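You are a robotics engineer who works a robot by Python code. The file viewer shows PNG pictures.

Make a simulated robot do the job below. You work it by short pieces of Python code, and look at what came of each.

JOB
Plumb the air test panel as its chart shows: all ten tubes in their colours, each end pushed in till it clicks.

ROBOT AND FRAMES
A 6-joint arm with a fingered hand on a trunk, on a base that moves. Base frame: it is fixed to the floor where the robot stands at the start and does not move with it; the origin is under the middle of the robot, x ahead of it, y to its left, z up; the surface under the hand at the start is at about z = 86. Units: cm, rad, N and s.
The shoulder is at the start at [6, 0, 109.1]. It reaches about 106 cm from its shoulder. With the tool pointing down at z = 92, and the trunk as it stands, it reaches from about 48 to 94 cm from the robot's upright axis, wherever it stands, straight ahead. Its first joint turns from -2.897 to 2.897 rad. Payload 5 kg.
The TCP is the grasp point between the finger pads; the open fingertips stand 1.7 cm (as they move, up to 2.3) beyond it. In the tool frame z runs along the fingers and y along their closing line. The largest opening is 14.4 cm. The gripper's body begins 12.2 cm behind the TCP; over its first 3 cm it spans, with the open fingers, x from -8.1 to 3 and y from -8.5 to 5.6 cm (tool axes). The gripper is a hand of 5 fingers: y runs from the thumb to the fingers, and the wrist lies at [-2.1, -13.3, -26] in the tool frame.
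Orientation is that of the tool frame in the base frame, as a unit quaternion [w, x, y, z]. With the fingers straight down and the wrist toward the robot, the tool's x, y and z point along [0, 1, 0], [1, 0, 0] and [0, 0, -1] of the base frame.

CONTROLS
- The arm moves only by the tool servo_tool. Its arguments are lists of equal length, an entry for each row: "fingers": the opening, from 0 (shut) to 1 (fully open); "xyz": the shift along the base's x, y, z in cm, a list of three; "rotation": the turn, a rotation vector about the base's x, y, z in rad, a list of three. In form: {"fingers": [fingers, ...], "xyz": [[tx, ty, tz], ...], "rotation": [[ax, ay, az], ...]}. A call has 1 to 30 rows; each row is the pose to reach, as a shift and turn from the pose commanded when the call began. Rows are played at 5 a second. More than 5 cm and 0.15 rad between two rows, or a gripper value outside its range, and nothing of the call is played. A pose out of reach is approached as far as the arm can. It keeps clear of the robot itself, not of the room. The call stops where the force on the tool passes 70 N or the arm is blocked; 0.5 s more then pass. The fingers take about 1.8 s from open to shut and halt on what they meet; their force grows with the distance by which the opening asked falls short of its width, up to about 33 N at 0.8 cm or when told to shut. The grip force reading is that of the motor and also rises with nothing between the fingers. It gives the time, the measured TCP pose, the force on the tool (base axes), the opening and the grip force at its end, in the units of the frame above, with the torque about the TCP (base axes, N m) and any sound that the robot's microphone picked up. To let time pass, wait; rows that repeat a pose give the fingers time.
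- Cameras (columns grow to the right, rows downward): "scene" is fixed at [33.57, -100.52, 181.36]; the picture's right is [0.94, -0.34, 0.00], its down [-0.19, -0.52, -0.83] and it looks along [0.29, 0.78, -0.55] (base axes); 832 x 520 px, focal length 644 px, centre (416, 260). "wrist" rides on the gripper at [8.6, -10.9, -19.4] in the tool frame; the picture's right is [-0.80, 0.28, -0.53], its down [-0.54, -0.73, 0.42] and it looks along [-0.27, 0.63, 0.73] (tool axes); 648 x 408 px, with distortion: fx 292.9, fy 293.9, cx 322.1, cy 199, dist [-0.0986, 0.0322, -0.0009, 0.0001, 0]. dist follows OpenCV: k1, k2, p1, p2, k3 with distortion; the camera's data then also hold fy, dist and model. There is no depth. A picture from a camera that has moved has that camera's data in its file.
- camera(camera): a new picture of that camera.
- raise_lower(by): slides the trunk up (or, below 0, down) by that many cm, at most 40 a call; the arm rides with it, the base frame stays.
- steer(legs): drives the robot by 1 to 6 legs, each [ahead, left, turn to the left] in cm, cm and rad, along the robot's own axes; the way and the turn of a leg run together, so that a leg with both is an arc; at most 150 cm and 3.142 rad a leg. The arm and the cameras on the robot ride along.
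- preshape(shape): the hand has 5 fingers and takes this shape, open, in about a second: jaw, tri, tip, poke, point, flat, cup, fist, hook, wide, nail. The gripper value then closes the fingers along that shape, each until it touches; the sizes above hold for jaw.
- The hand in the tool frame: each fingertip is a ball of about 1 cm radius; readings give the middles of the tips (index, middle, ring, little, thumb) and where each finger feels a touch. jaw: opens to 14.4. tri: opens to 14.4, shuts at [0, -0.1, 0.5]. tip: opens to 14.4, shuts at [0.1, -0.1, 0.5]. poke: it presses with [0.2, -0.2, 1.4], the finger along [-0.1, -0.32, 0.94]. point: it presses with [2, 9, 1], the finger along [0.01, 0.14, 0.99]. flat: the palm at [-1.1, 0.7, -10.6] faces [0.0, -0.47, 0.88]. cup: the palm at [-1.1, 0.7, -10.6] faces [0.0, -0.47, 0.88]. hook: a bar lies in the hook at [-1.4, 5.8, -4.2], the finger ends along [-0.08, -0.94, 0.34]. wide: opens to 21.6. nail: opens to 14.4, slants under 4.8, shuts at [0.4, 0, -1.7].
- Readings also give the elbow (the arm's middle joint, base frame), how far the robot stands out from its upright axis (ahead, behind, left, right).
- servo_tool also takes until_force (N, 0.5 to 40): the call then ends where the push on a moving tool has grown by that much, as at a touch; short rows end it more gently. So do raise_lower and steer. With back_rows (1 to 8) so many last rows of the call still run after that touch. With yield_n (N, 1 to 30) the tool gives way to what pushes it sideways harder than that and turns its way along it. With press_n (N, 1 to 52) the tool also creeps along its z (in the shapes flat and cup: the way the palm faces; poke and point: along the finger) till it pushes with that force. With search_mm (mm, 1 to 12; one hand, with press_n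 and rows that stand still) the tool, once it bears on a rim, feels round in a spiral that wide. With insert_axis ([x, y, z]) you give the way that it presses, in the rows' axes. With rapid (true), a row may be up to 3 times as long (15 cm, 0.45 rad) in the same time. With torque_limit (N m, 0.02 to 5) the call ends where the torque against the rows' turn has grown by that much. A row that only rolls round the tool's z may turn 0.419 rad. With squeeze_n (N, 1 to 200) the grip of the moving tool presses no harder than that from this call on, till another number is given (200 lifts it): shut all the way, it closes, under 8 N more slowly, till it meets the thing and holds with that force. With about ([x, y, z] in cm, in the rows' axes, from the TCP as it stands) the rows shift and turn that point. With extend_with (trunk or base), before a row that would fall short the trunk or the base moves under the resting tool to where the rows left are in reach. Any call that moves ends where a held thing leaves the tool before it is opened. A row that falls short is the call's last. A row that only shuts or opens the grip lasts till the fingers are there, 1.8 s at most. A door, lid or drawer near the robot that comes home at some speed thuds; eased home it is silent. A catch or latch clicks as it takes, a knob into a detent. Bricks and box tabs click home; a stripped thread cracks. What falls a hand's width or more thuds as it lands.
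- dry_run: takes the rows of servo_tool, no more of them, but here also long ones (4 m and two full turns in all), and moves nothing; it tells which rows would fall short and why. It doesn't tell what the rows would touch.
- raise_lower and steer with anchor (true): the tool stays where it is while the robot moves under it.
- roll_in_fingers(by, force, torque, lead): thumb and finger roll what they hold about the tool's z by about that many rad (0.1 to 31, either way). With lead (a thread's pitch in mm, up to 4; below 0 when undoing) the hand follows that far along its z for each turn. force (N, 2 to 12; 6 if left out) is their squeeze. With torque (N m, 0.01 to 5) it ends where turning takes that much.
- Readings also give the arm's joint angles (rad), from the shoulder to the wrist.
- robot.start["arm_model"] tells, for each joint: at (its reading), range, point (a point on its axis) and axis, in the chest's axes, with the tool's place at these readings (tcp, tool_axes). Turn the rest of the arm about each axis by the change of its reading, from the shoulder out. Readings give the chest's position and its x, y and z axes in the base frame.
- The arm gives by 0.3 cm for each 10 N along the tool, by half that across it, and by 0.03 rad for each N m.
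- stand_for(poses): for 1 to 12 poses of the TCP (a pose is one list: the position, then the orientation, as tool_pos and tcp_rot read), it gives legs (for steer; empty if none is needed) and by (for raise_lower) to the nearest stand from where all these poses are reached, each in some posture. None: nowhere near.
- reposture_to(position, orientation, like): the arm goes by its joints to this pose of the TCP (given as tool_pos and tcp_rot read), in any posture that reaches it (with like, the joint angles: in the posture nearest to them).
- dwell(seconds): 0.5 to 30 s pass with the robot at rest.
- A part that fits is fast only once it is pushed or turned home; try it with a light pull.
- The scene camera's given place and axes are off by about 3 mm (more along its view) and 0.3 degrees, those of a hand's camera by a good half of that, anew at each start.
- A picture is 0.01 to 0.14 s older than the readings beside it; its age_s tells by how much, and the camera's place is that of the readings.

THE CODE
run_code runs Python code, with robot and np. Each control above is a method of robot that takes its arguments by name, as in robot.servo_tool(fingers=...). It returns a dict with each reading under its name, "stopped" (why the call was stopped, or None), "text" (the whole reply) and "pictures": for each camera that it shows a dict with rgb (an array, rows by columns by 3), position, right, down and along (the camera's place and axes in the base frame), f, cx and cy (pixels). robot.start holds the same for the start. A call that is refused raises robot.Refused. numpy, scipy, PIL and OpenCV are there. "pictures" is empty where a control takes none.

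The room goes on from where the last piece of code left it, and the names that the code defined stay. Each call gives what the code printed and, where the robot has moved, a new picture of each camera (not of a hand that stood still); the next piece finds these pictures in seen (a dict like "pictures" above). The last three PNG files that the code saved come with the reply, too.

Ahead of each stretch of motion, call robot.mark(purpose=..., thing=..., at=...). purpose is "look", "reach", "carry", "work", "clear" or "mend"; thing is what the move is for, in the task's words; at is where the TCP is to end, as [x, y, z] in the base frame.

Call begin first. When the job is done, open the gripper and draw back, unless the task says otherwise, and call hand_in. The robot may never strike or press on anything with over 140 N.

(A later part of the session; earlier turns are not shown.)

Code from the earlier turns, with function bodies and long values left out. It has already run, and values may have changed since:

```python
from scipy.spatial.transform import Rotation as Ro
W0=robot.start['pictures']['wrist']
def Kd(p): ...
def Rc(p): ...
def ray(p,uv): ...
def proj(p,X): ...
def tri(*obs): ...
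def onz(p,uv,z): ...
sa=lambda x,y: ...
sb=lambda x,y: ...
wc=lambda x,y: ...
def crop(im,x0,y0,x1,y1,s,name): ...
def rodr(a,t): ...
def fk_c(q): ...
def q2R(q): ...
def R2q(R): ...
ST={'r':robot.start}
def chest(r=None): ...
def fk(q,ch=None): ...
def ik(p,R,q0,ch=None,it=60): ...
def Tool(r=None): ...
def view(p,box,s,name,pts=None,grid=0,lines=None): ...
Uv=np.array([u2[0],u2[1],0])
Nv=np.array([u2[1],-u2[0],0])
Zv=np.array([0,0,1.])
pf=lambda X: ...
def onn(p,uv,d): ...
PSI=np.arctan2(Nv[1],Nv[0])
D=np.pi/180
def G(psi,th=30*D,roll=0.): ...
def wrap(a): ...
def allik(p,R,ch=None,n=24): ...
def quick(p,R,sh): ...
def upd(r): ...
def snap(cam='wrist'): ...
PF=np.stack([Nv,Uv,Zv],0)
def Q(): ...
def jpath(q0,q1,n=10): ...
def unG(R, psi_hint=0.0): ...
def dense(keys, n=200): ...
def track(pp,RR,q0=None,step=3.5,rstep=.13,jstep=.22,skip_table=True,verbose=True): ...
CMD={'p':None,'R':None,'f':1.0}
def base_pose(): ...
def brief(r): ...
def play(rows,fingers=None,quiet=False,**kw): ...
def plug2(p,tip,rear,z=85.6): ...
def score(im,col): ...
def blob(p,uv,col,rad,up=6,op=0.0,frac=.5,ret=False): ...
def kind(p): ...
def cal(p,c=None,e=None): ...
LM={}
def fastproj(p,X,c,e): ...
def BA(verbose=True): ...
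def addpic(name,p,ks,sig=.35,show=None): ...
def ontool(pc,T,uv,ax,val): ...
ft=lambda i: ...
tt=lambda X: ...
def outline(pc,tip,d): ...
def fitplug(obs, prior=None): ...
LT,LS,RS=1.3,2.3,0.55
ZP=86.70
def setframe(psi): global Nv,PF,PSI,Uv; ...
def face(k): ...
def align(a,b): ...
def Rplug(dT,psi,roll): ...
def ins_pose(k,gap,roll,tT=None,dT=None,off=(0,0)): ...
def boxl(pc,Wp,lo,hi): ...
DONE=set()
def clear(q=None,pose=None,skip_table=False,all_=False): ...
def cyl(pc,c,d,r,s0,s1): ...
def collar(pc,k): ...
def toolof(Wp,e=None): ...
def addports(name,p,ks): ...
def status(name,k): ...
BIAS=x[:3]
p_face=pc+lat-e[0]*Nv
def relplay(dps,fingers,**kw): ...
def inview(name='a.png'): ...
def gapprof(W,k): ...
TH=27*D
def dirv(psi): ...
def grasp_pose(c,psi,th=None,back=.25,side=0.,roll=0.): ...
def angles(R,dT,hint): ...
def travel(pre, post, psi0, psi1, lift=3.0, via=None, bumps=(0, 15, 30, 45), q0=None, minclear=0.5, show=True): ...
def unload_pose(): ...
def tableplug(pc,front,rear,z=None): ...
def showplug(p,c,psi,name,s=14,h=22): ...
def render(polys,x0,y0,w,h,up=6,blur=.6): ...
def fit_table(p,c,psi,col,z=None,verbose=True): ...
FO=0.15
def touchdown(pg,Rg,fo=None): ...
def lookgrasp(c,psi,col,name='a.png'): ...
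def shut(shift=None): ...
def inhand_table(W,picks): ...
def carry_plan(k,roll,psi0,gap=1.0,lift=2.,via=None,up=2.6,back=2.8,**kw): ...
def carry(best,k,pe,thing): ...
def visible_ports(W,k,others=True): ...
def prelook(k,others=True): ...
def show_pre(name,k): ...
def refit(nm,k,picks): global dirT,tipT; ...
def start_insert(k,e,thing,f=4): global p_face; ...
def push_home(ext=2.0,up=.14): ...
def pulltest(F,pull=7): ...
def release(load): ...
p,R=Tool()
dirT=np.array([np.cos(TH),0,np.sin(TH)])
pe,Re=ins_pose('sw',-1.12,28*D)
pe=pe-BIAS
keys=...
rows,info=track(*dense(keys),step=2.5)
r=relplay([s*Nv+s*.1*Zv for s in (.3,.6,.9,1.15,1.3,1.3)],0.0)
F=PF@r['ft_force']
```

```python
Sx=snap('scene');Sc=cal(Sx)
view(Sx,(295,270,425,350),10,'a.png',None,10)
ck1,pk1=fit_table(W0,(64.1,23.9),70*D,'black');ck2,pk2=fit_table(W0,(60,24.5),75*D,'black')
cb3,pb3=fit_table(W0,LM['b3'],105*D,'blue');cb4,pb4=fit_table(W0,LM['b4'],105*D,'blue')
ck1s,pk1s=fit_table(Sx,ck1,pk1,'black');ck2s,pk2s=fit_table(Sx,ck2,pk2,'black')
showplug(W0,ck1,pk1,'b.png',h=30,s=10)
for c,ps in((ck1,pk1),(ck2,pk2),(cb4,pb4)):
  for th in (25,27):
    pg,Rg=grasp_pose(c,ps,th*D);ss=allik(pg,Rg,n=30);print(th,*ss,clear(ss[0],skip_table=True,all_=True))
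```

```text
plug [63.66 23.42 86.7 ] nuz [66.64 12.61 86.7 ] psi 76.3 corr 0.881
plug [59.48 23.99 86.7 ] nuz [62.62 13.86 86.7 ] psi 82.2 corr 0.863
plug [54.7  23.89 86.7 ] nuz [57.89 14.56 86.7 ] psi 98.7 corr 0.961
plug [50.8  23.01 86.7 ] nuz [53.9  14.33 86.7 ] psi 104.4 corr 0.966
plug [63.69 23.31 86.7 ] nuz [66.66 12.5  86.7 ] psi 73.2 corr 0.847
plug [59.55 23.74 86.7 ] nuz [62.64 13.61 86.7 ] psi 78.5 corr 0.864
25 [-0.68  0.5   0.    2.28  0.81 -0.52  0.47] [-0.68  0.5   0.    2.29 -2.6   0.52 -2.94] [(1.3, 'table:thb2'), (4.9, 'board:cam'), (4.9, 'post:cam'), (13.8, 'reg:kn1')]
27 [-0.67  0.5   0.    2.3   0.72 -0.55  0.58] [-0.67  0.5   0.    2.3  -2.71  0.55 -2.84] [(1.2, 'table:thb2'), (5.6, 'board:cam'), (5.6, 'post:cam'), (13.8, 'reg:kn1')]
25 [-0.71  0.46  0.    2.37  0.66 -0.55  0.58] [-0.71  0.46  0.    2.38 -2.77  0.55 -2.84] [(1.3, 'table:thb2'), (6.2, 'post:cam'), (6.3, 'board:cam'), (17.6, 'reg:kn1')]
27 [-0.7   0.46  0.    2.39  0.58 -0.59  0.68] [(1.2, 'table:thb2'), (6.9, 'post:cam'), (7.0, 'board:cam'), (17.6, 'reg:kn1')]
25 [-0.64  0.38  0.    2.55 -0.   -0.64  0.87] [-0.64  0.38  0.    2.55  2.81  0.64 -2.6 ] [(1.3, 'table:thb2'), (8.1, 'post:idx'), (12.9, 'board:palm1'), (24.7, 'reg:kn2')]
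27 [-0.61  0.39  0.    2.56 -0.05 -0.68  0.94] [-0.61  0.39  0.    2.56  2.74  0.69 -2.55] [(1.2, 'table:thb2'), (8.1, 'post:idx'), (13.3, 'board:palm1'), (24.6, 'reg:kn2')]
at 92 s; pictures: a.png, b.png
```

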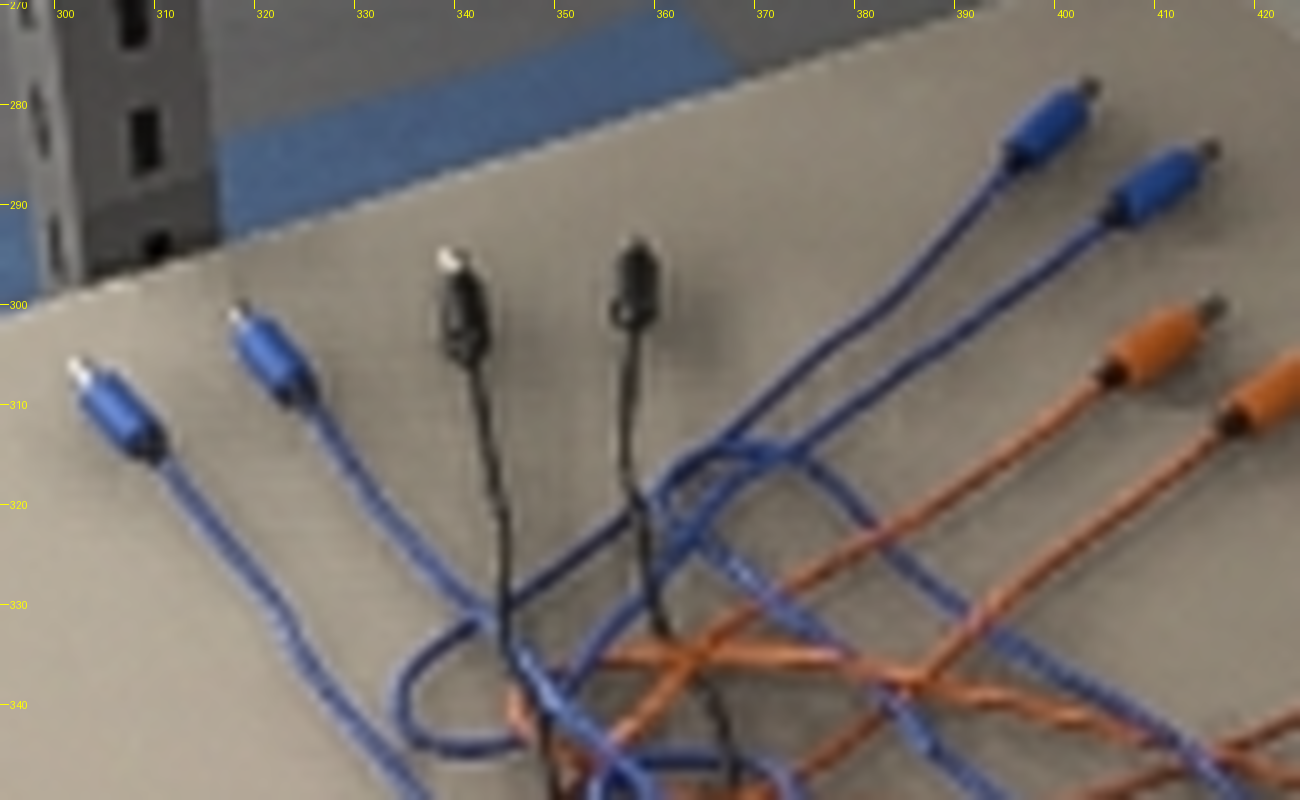

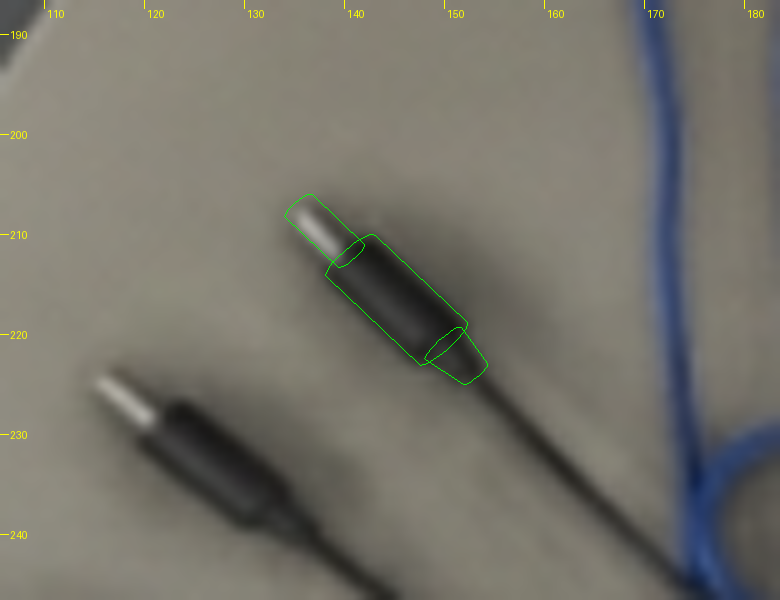

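```python
def ikpos(p,q):
    q=np.array(q,float)
    for i in range(40):
        pp,RR,pts,axs=fk(q);e=p-pp
        if np.linalg.norm(e)<1e-3:break
        J=np.cross(axs[:3],pp-pts[:3]).T; dq=np.linalg.solve(J.T@J+1e-2*np.eye(3),J.T@e); q[[0,1,3]]+=np.clip(dq,-.3,.3)
    return q
def wrist_keys(pa,qa,pb,qb,lift=3,via=(0,0,0),ts=(.17,.33,.5,.67,.83)):
    out=[];q=qa.copy()
    for t in ts:
        w=4*t*(1-t);p=pa+(pb-pa)*t+w*(np.array([0,0,lift])+via); q=q.copy();q[4:]=qa[4:]+(qb[4:]-qa[4:])*t; q=ikpos(p,q); out.append((p,fk(q)[1],q))
    return out
def rel(rows):
    p0,R0=base_pose(); return dict(fingers=[FO]*len(rows),xyz=[(p-p0).tolist() for p,R in rows],rotation=[Ro.from_matrix(R@R0.T).as_rotvec().tolist() for p,R in rows])
ck1=np.array([63.68,23.4,ZP]);pk1=75*D
pg,Rg=grasp_pose(ck1,pk1,25*D,back=.45)
p,R=Tool();p=p-.3*Nv
pa=p-2.8*R[:,2]-2.5*Nv;qa=ik(pa,R,Q())[0];pb=pg+[0,0,4];qb=ik(pb,Rg,[-.68,.5,0,2.28,.8,-.5,.5])[0]
mk=wrist_keys(pa,qa,pb,qb,lift=3,via=-3*Nv)
for a,b,c in mk: print(a,c,clear(c),'z',b[:,2])
keys=[(p,R),(p-1.3*R[:,2]-.4*Nv,R),(pa,R)]+[(a,b) for a,b,c in mk]+[(pb,Rg),(pg+[0,0,1.6],Rg)]
rows,info=track(*dense(keys))
CMD['p']=None
print(robot.dry_run(**rel(rows))['text'])
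```

```text
[ 79.24 -14.82  93.88] [ 0.17  0.4   0.    2.02 -0.01  0.29  1.21] (6.7, 'sw:idx2') z [ 0.34  0.55 -0.76]
[74.96 -7.75 94.35] [0.06 0.29 0.   2.2  0.18 0.15 1.03] (7.7, 'table:lit') z [ 0.29  0.58 -0.76]
[71.07 -0.13 94.19] [-0.09  0.22  0.    2.33  0.39 -0.    0.84] (7.6, 'table:lit') z [ 0.22  0.59 -0.78]
[67.86  7.6  93.32] [-0.28  0.22  0.    2.39  0.59 -0.16  0.64] (7.3, 'table:lit') z [ 0.16  0.56 -0.81]
[65.47 14.99 91.88] [-0.48  0.27  0.    2.38  0.78 -0.3   0.46] (6.6, 'table:lit') z [ 0.12  0.5  -0.86]
{'ok': True, 'n': 19, 'lim': 0.17, 'minj6': 0.0, 'clear': (1.1, 'sw:thb'), 'qend': array([-0.68,  0.45,  0.  ,  2.3 ,  0.9 , -0.5 ,  0.39])}
every row is in reach
fingertips at the last pose, as now bent (base frame): [[65.5, 22.6, 89.1], [62.9, 18.9, 94.4], [62.0, 16.5, 94.3], [61.3, 14.8, 94.2], [62.9, 22.8, 89.1]]
at 92 s; pictures: scene, wrist
```

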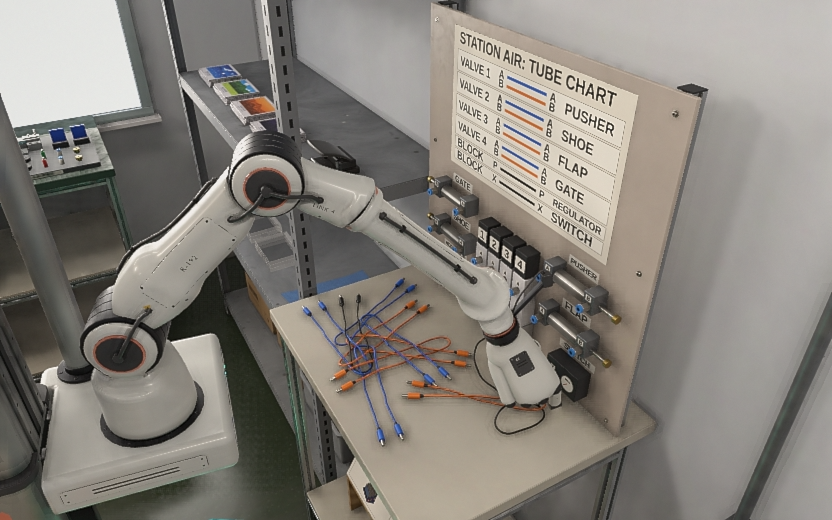

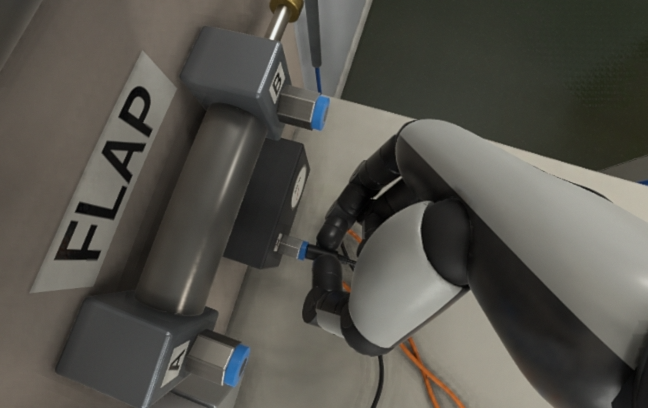

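```python
r=release(20);W=inview('b.png')
p,R=Tool()
keys=[(p,R),(p-1.3*R[:,2]-.4*Nv,R),(pa,R)]+[(a,b) for a,b,c in mk]+[(pb,Rg),(pg+[0,0,1.5],Rg)]
rows,info=track(*dense(keys));CMD['p']=None
robot.mark(purpose='reach',thing='second black tube end',at=pg.tolist())
r=play(rows,FO)
Wg,cc,ps=lookgrasp(ck1,pk1,'black')
```

```text
t=93.4 pos=[88.1, -20.28, 90.54] F=[-0.5, -0.5, 0.2] T=[-0.01, -0.05, 0.0] w=2.01 g=0.1 q=[0.194, 0.658, 0.0, 1.665, -0.253, 0.457, 1.473] stop=None | joints allow a turn about the tool's z of: [1.745, -0.175]
{'ok': True, 'n': 21, 'lim': 0.16, 'minj6': 0.0, 'clear': (1.1, 'sw:thb'), 'qend': array([-0.69,  0.45,  0.  ,  2.3 ,  0.9 , -0.5 ,  0.39])}
t=98.6 pos=[63.55, 22.95, 87.13] F=[0.1, -0.1, 0.0] T=[-0.04, 0.01, -0.01] w=2.3 g=0.0 q=[-0.682, 0.443, 0.0, 2.306, 0.897, -0.503, 0.389] stop=None | joints allow a turn about the tool's z of: [0.175, -4.538]
plug centre in tool [ 0.15 -0.2   0.76] dir [ 0.91 -0.    0.42]
at 99 s; pictures: scene, wrist, b.png, a.png
```

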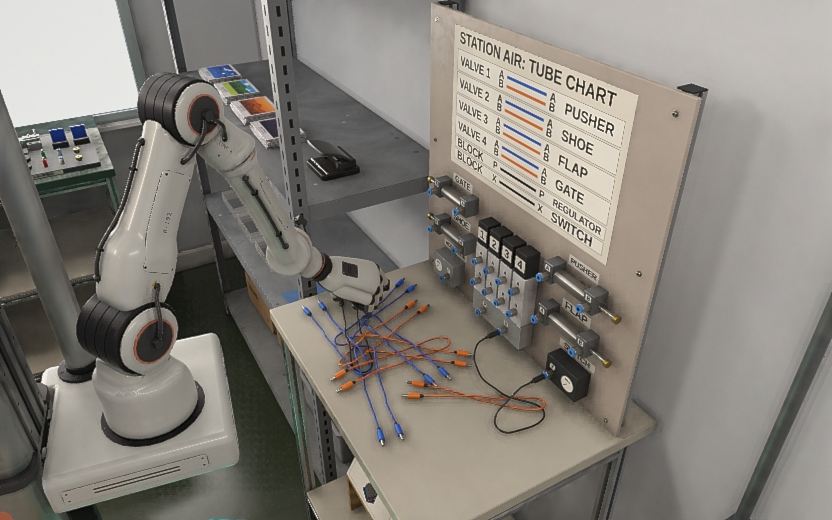

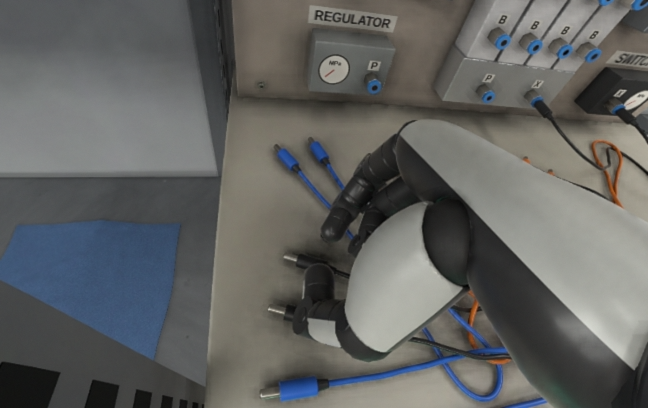

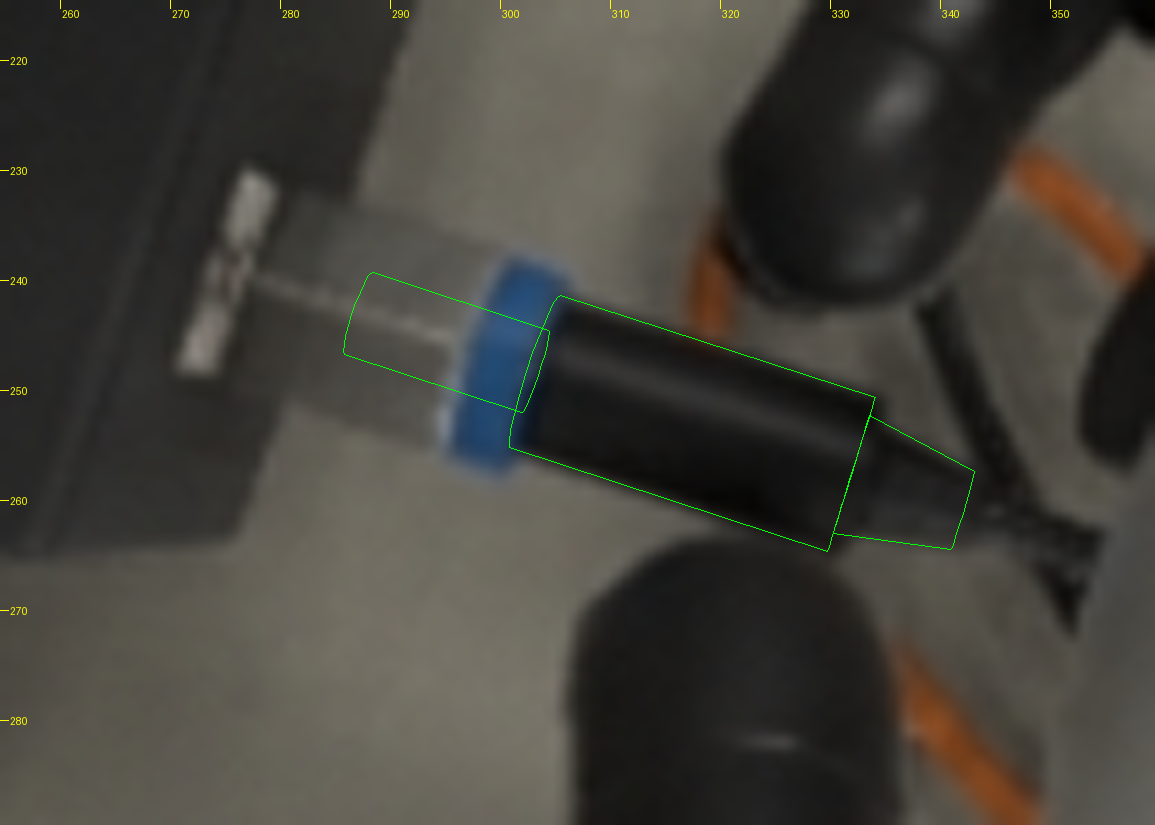

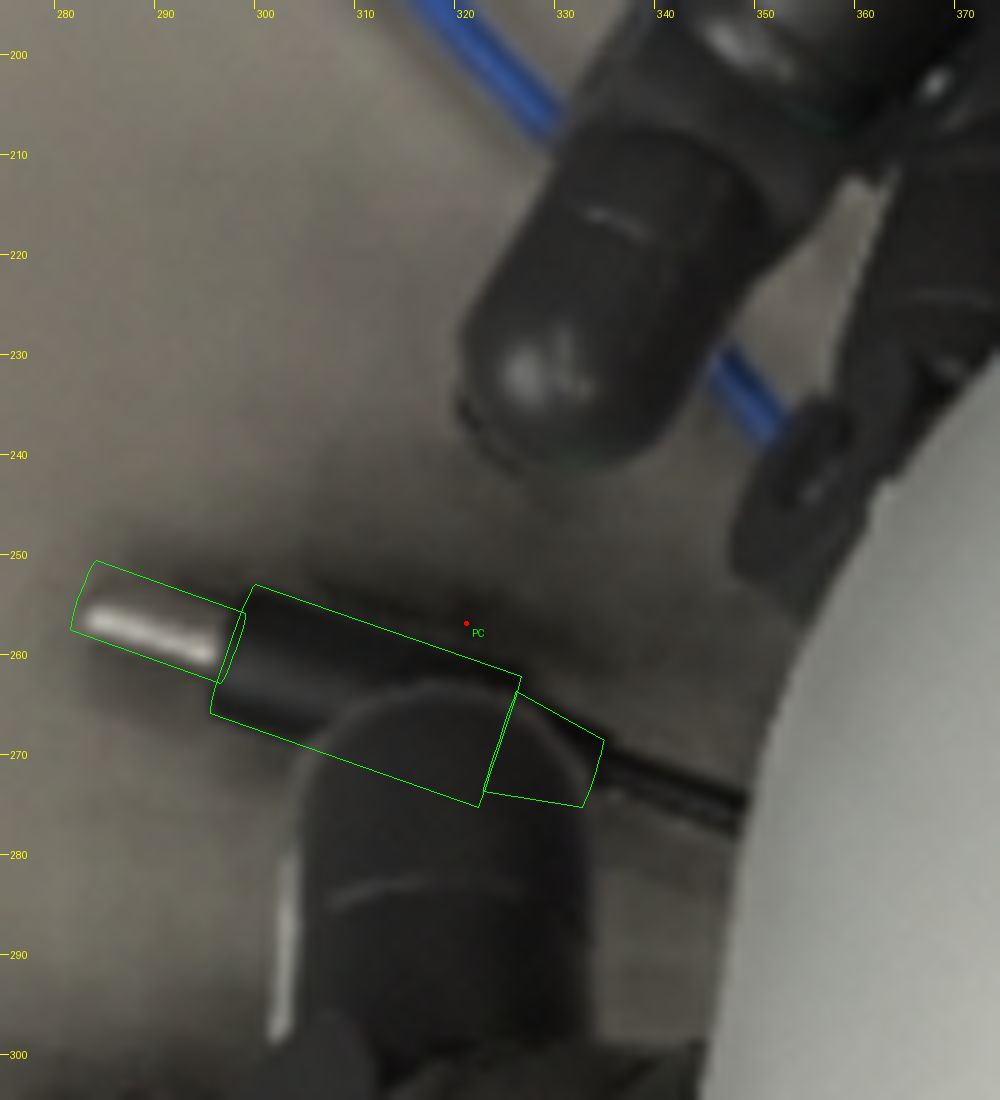

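```python
rt=Rg[:,1]  # toward the index side
pg=pg+.1*dirv(pk1)
rows=[(pg+.3*rt+[0,0,1.0],Rg),(pg+.6*rt+[0,0,.7],Rg),(pg+1.3*rt+[0,0,.62],Rg),(pg+2.0*rt+[0,0,.58],Rg),(pg+2.6*rt+[0,0,.5],Rg)]
r=play(rows,[.14,.13,.13,.13,.13],until_force=5)
pg2=pg+2.6*rt
if not r['stopped']: r=play([(pg2+[0,0,z],Rg) for z in np.arange(.3,-.75,-.2)],.13,until_force=2.5)
print(r['fingertips'])
Wg,cc,ps=lookgrasp(ck1+2.0*rt,pk1,'black')
```

```text
t=100.3 pos=[66.06, 22.38, 86.23] F=[-0.1, 0.4, 0.7] T=[0.0, -0.01, 0.02] w=1.89 g=0.0 q=[-0.63, 0.496, 0.0, 2.25, 0.813, -0.482, 0.412] stop=None | joints allow a turn about the tool's z of: [0.0, -4.538]
t=102.0 pos=[66.18, 22.26, 85.62] F=[1.2, -0.6, 0.9] T=[0.0, -0.01, -0.01] w=1.9 g=0.0 q=[-0.63, 0.515, 0.0, 2.244, 0.799, -0.497, 0.436] stop=stopped in row 6: the force on the tool changed by as much as was asked; the commanded pose now lies on the row's line, as far along as the tool got | joints allow a turn about the tool's z of: [0.175, -4.538] | stopped in row 6: the force on the tool changed by as much as was asked; the commanded pose now lies on the row's line, as far along as the tool got
[[0.39, 1.86, -1.61], [-1.27, -0.58, -6.8], [-3.6, -1.04, -7.9], [-5.26, -1.15, -8.83], [0.26, -2.04, -1.78]]
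plug centre in tool [ 0.69 -0.72 -0.85] dir [0.91 0.   0.42]
at 102 s; pictures: scene, wrist, a.png
```

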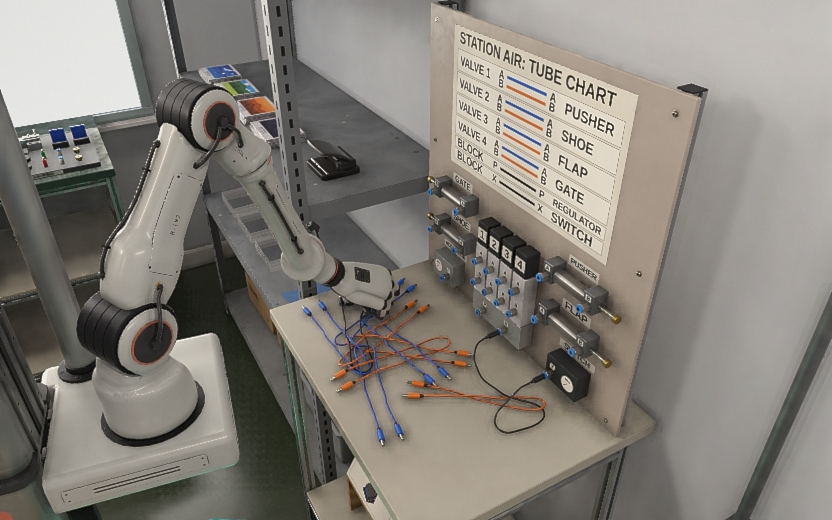

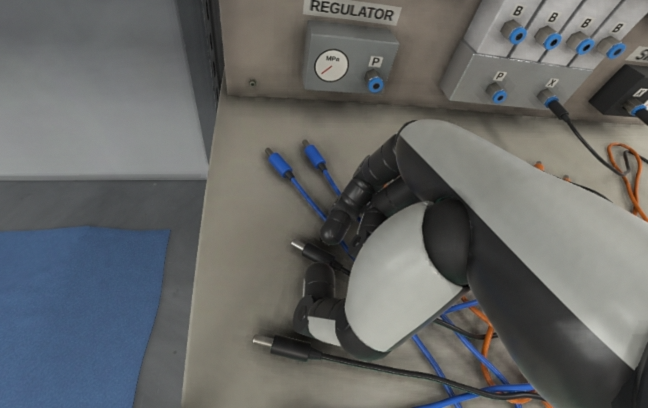

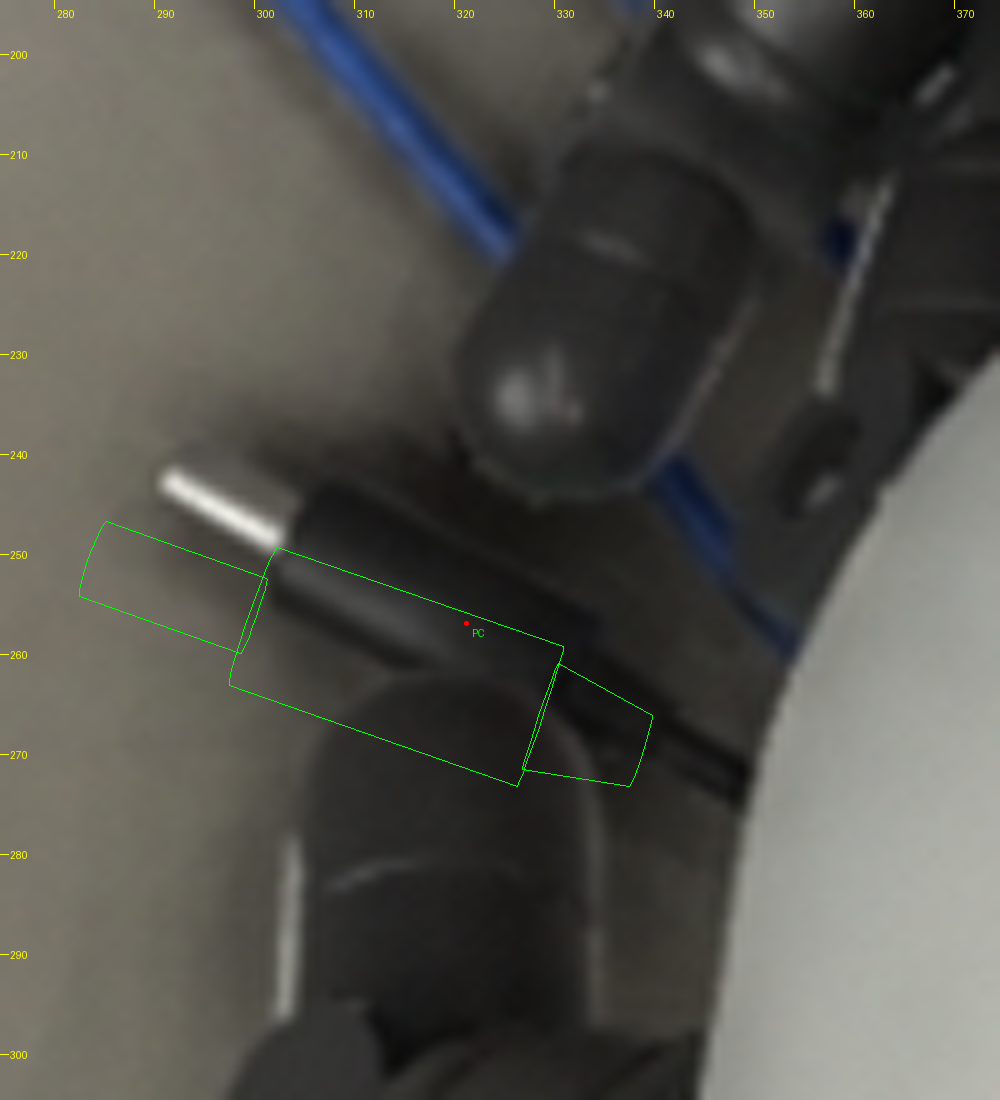

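```python
def picks_table(W,picks):
    pc=cal(W);X=np.array([onz(pc,uv,ZP) for s,uv in picks]); s=np.array([s for s,uv in picks])
    d=-np.polyfit(s,X,1)[0]; sc_=np.linalg.norm(d); d/=sc_; c=(X+(s[:,None]-LT-LS/2)*d).mean(0); ps=np.arctan2(d[1],d[0])
    print('plug',c,'psi %.1f scale %.2f'%(ps/D,sc_)); return c,ps
def adjust_and_shut(W,c,ps,th,back=.45,fo=None,roll=0.):
    P0,R0=toolof(W); p,R=Tool(); pg,Rg=grasp_pose(c,ps,th,back=back,roll=roll); dp=pg+BIAS-P0; dp[2]=0
    ang=Ro.from_matrix(Rg@R.T).magnitude(); print('shift',dp,'turn %.1f'%(ang/D)); CMD['p']=None
    if ang>4*D or np.linalg.norm(dp)>.22:
        n=max(2,int(ang/.09)+1); rv=Ro.from_matrix(Rg@R.T).as_rotvec()
        play([(p+dp*i/n+[0,0,.1 if i<n else .02],Ro.from_rotvec(rv*i/n).as_matrix()@R) for i in range(1,n+1)],fo or CMD['f'])
    r=shut(); W=snap();W['tool']=toolof(W);pc=cal(W);d=dirv(ps)
    view(W,(275,220,365,290),12,'a.png',None,10,outline(pc,c+(LT+LS/2)*d,d)); return W
c,ps=picks_table(Wg,[(0,(290.7,241)),(LT,(305,248.3)),(4.4,(341.5,266))])
Wg=adjust_and_shut(Wg,c,ps,25*D)
```

```text
plug [66.18 22.57 86.7 ] psi 67.2 scale 1.00
shift [-0.04 -0.22  0.  ] turn 7.8
t=103.0 pos=[66.12, 21.94, 85.66] F=[0.9, 0.0, 1.4] T=[-0.03, -0.02, 0.02] w=1.89 g=0.1 q=[-0.682, 0.518, 0.0, 2.232, 1.093, -0.539, 0.328] stop=None | joints allow a turn about the tool's z of: [1.047, -4.538]
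t=105.1 pos=[66.16, 22.13, 85.41] F=[0.2, -0.5, 3.2] T=[-0.02, -0.03, -0.03] w=0.6 g=6.2 q=[-0.682, 0.52, 0.0, 2.232, 1.094, -0.541, 0.328] stop=None | mean force: [-0.01, -0.27, 2.97] | touch: [[0.38, 0.52, -1.44], -, -, -, [0.25, -0.67, -1.52]] | joints allow a turn about the tool's z of: [1.047, -4.538]
[[0.58, 1.16, -1.56], [-1.16, -0.42, -8.28], [-3.53, -0.81, -9.25], [-5.22, -0.88, -10.02], [0.33, -1.46, -1.81]]
at 105 s; pictures: scene, wrist, a.png
```

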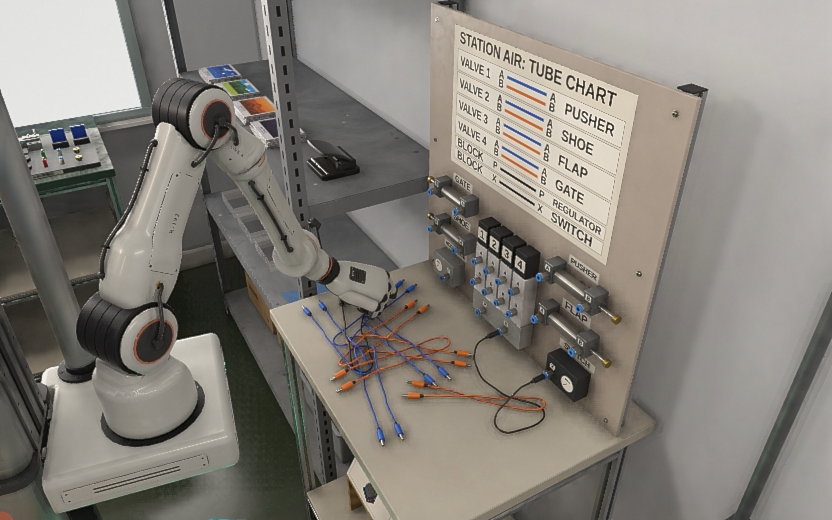

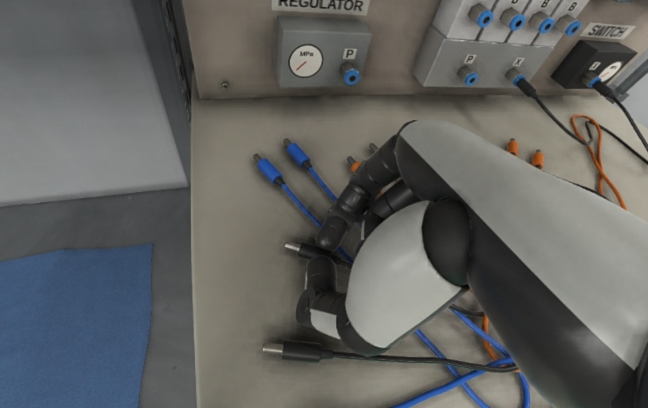

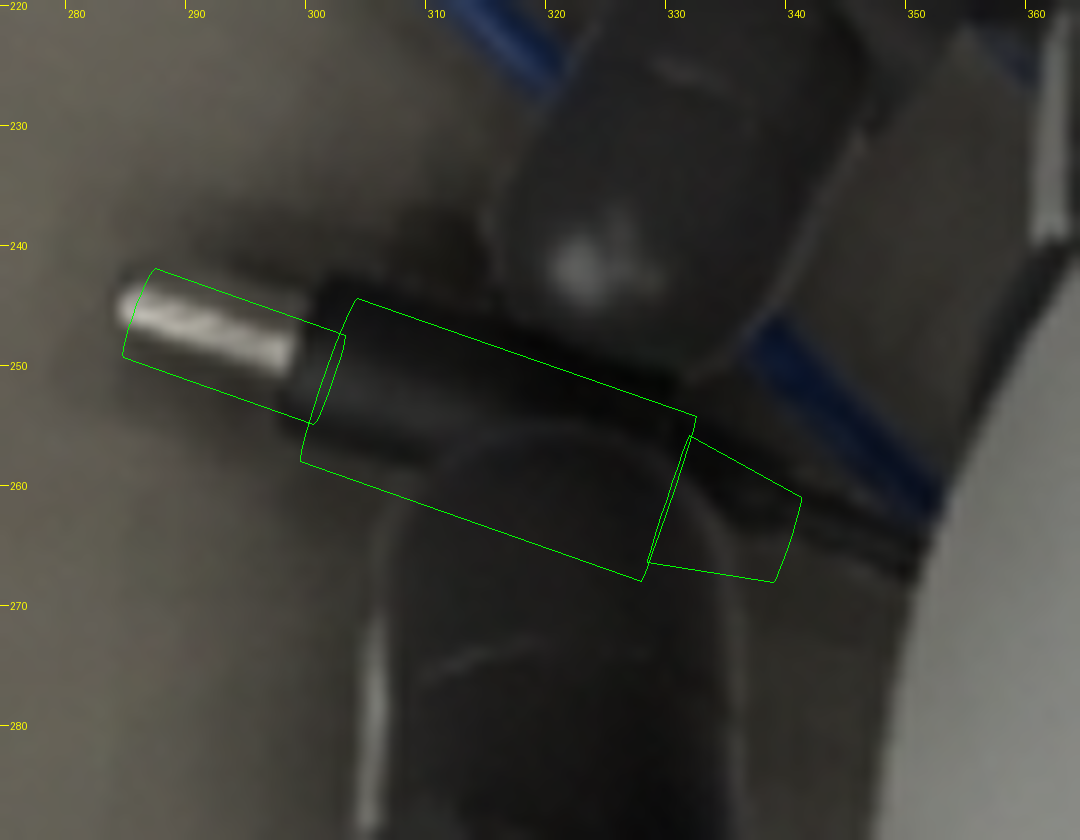

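```python
tipT,dirT=inhand_table(Wg,[(0,(284.2,244.3)),(LT,(300.2,249.4)),(4.4,(339.2,261.5))])
GR={}
def note_grip():
    GR.update(w=ST['r']['width'],c=tipT-dirT*((tipT-np.array([.3,-.15,-1.1]))@dirT),pitch=np.arctan2(dirT[2],dirT[0]),yaw=np.arcsin(dirT[1])); print(GR)
note_grip()
def carry_plan(k,roll,psi0,gap=1.0,lift=2.,via=None,up=2.6,back=2.8,**kw):
    pe,Re=ins_pose(k,gap,roll*D);pe=pe-BIAS;p,R=Tool()
    pre=[(p,R),(p+[0,0,up*.45],R),(p+[0,0,up],rodr(Zv,np.sign(PSI-psi0)*2*D)@R)]
    post=[(pe-back*Nv+[0,0,.5],Re),(pe-.8*Nv,Re),(pe,Re)]
    print('at full depth',clear(pose=ins_pose(k,-1.6,roll*D),skip_table=True,all_=True))
    return travel(pre,post,psi0,PSI,lift=lift,via=via,**kw),pe
def carry(best,k,pe,thing,sq=8):
    robot.mark(purpose='carry',thing=thing,at=pe.tolist())
    p,R=Tool();rows=[(p+[0,0,.6],R)]+[x for x in best[0] if x[0][2]>p[2]+1.0 or np.linalg.norm(x[0]-p)>2]
    CMD['p']=None
    return play(rows,0.0,squeeze_n=sq)
best,pe=carry_plan('P',20,ps,lift=1.5,bumps=(0,),via=-2*Nv)
r=carry(best,'P',pe,'black tube end to block P')
nm,W=prelook('P')
```

```text
tip [ 3.08 -0.25  0.17] dir [ 0.91 -0.03  0.42] pitch,yaw 24.957912031328544 -1.956618016526329 scale 1.007
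{'w': 0.6, 'c': array([ 0.31, -0.14, -1.12]), 'pitch': np.float64(0.43559773936978924), 'yaw': np.float64(-0.034149426592225265)}
at full depth [(1.5, 'parts:cam'), (1.8, '1B:thb3'), (2.1, '1A:thb3'), (2.1, '3B:kn1')]
0 True {'ok': True, 'n': 13, 'lim': 0.28, 'minj6': 0.51, 'clear': (1.0, 'table:thb2'), 'qend': array([-0.29,  0.56,  0.  ,  1.83,  2.59, -0.67, -0.44])}
t=108.5 pos=[81.71, 2.27, 90.46] F=[0.3, 0.5, 0.3] T=[-0.02, -0.04, -0.02] w=0.58 g=7.6 q=[-0.298, 0.56, 0.0, 1.831, 2.571, -0.677, -0.424] stop=None | touch: [[0.4, 0.58, -1.37], -, -, -, [0.26, -0.57, -1.57]] | joints allow a turn about the tool's z of: [0.175, -0.349]
P [ 0.37 -0.42] area ratio 0.76
1A [ 2.59 -0.74] area ratio 0.92
1B [ 1.08 -0.45] area ratio 0.87
2A [1.48 0.83] area ratio 0.90
2B [0.74 0.24] area ratio 0.85
3A [0.92 1.48] area ratio 0.87
3B [0.51 0.46] area ratio 0.84
pose err [0.01 0.02 0.06]
model px tip [284.46 244.16] front [300.51 249.23] end [339.11 261.25]
tip rel port (n,u,z) [-1.17 -0.06 -0.1 ] dir yaw,pitch [0.04 0.06]
at 109 s; pictures: scene, wrist, a.png
```

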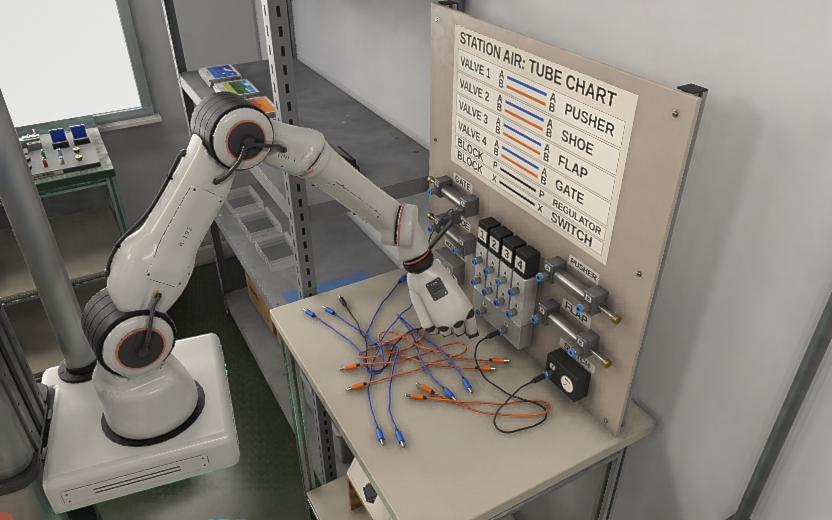

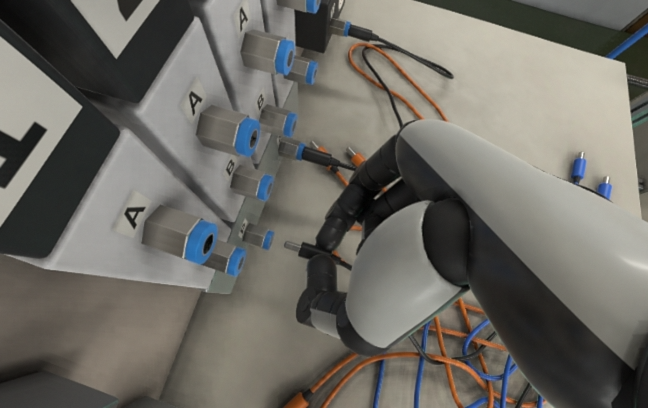

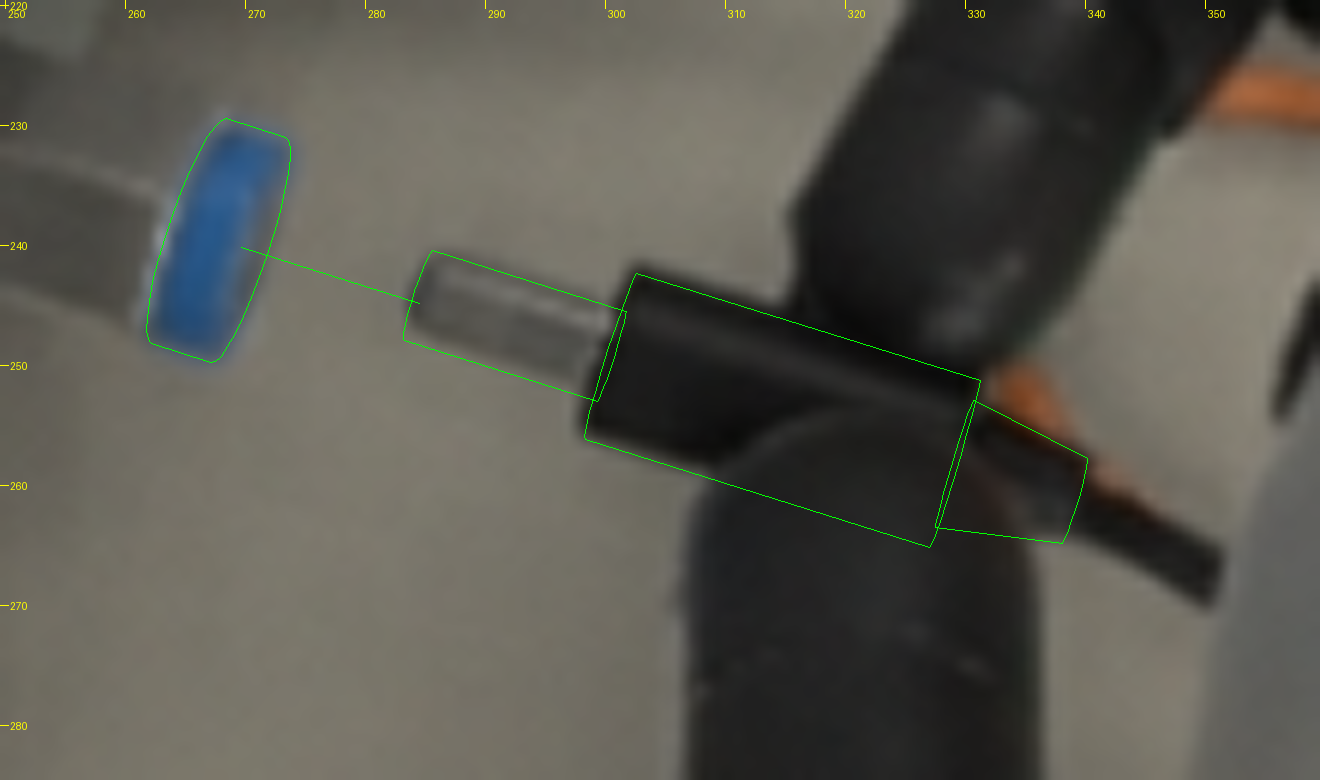

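```python
def insert(k,e,thing,total=2.6):
    global p_face
    pc,Rcmd=base_pose(); p_face=pc-e@PF; off=Tool()[0]-pc
    robot.mark(purpose='work',thing=thing,at=(p_face+1.6*Nv).tolist())
    ss=[s for s in (-.55,-.2,.05,.25,.4) if s>e[0]+.2]
    r=play([(p_face+s*Nv,Rcmd) for s in ss],0.0,until_force=5)
    dep=(Tool()[0]-off-p_face)@PF.T; print('depth',dep,'F',PF@r['ft_force'])
    if r['stopped'] and dep[0]<.24:
        inview('b.png');print('RIM');return r,None
    s0=.4 if not r['stopped'] else dep[0]
    ss=np.r_[np.linspace(.12,total-s0,7),total-s0]
    r=relplay([s*Nv+s*.07*Zv+s*.02*Uv for s in ss],0.0,squeeze_n=200)
    F=PF@r['ft_force'];print('depth',(Tool()[0]-off-p_face)@PF.T,'F',F,r['fingertips'],'HEARD',r.get('heard'))
    inview('b.png')
    if r.get('heard'): DONE.add(k)
    return r,F
e=status(nm,'P')
r,F=insert('P',e,'black tube end into block P')
Sx=snap('scene');view(Sx,(280,255,560,450),5,'c.png',None,10)
```

```text
tip rel port (n,u,z) [-1.17 -0.06 -0.1 ] dir yaw,pitch [0.04 0.06]
t=109.9 pos=[82.99, 2.46, 90.56] F=[-4.0, 0.9, -0.3] T=[0.05, -0.06, -0.02] w=0.53 g=8.2 q=[-0.291, 0.59, 0.0, 1.778, 2.604, -0.689, -0.459] stop=None | touch: [[0.16, 0.38, -1.22], -, -, -, [0.27, -0.58, -1.13]] | joints allow a turn about the tool's z of: [0.175, -0.349]
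depth [ 0.12 -0.09  0.  ] F [-3.8   1.55 -0.3 ]
t=111.5 pos=[84.57, 2.62, 90.62] F=[-22.8, -1.5, 1.3] T=[-0.01, -0.18, -0.07] w=0.41 g=33.3 q=[-0.29, 0.625, 0.0, 1.717, 2.639, -0.721, -0.485] stop=None | touch: [[0.27, 0.42, -1.03], -, -, -, [0.12, -0.56, -1.12]] | joints allow a turn about the tool's z of: [0.175, -0.524] | heard: snap
depth [ 1.71 -0.19  0.06] F [-22.74   2.27   1.3 ] [[0.55, 1.17, -1.66], [-1.2, -0.34, -8.26], [-3.57, -0.61, -9.29], [-5.3, -0.78, -9.97], [-0.17, -1.26, -1.92]] HEARD snap
at 112 s; pictures: scene, wrist, b.png, c.png
```

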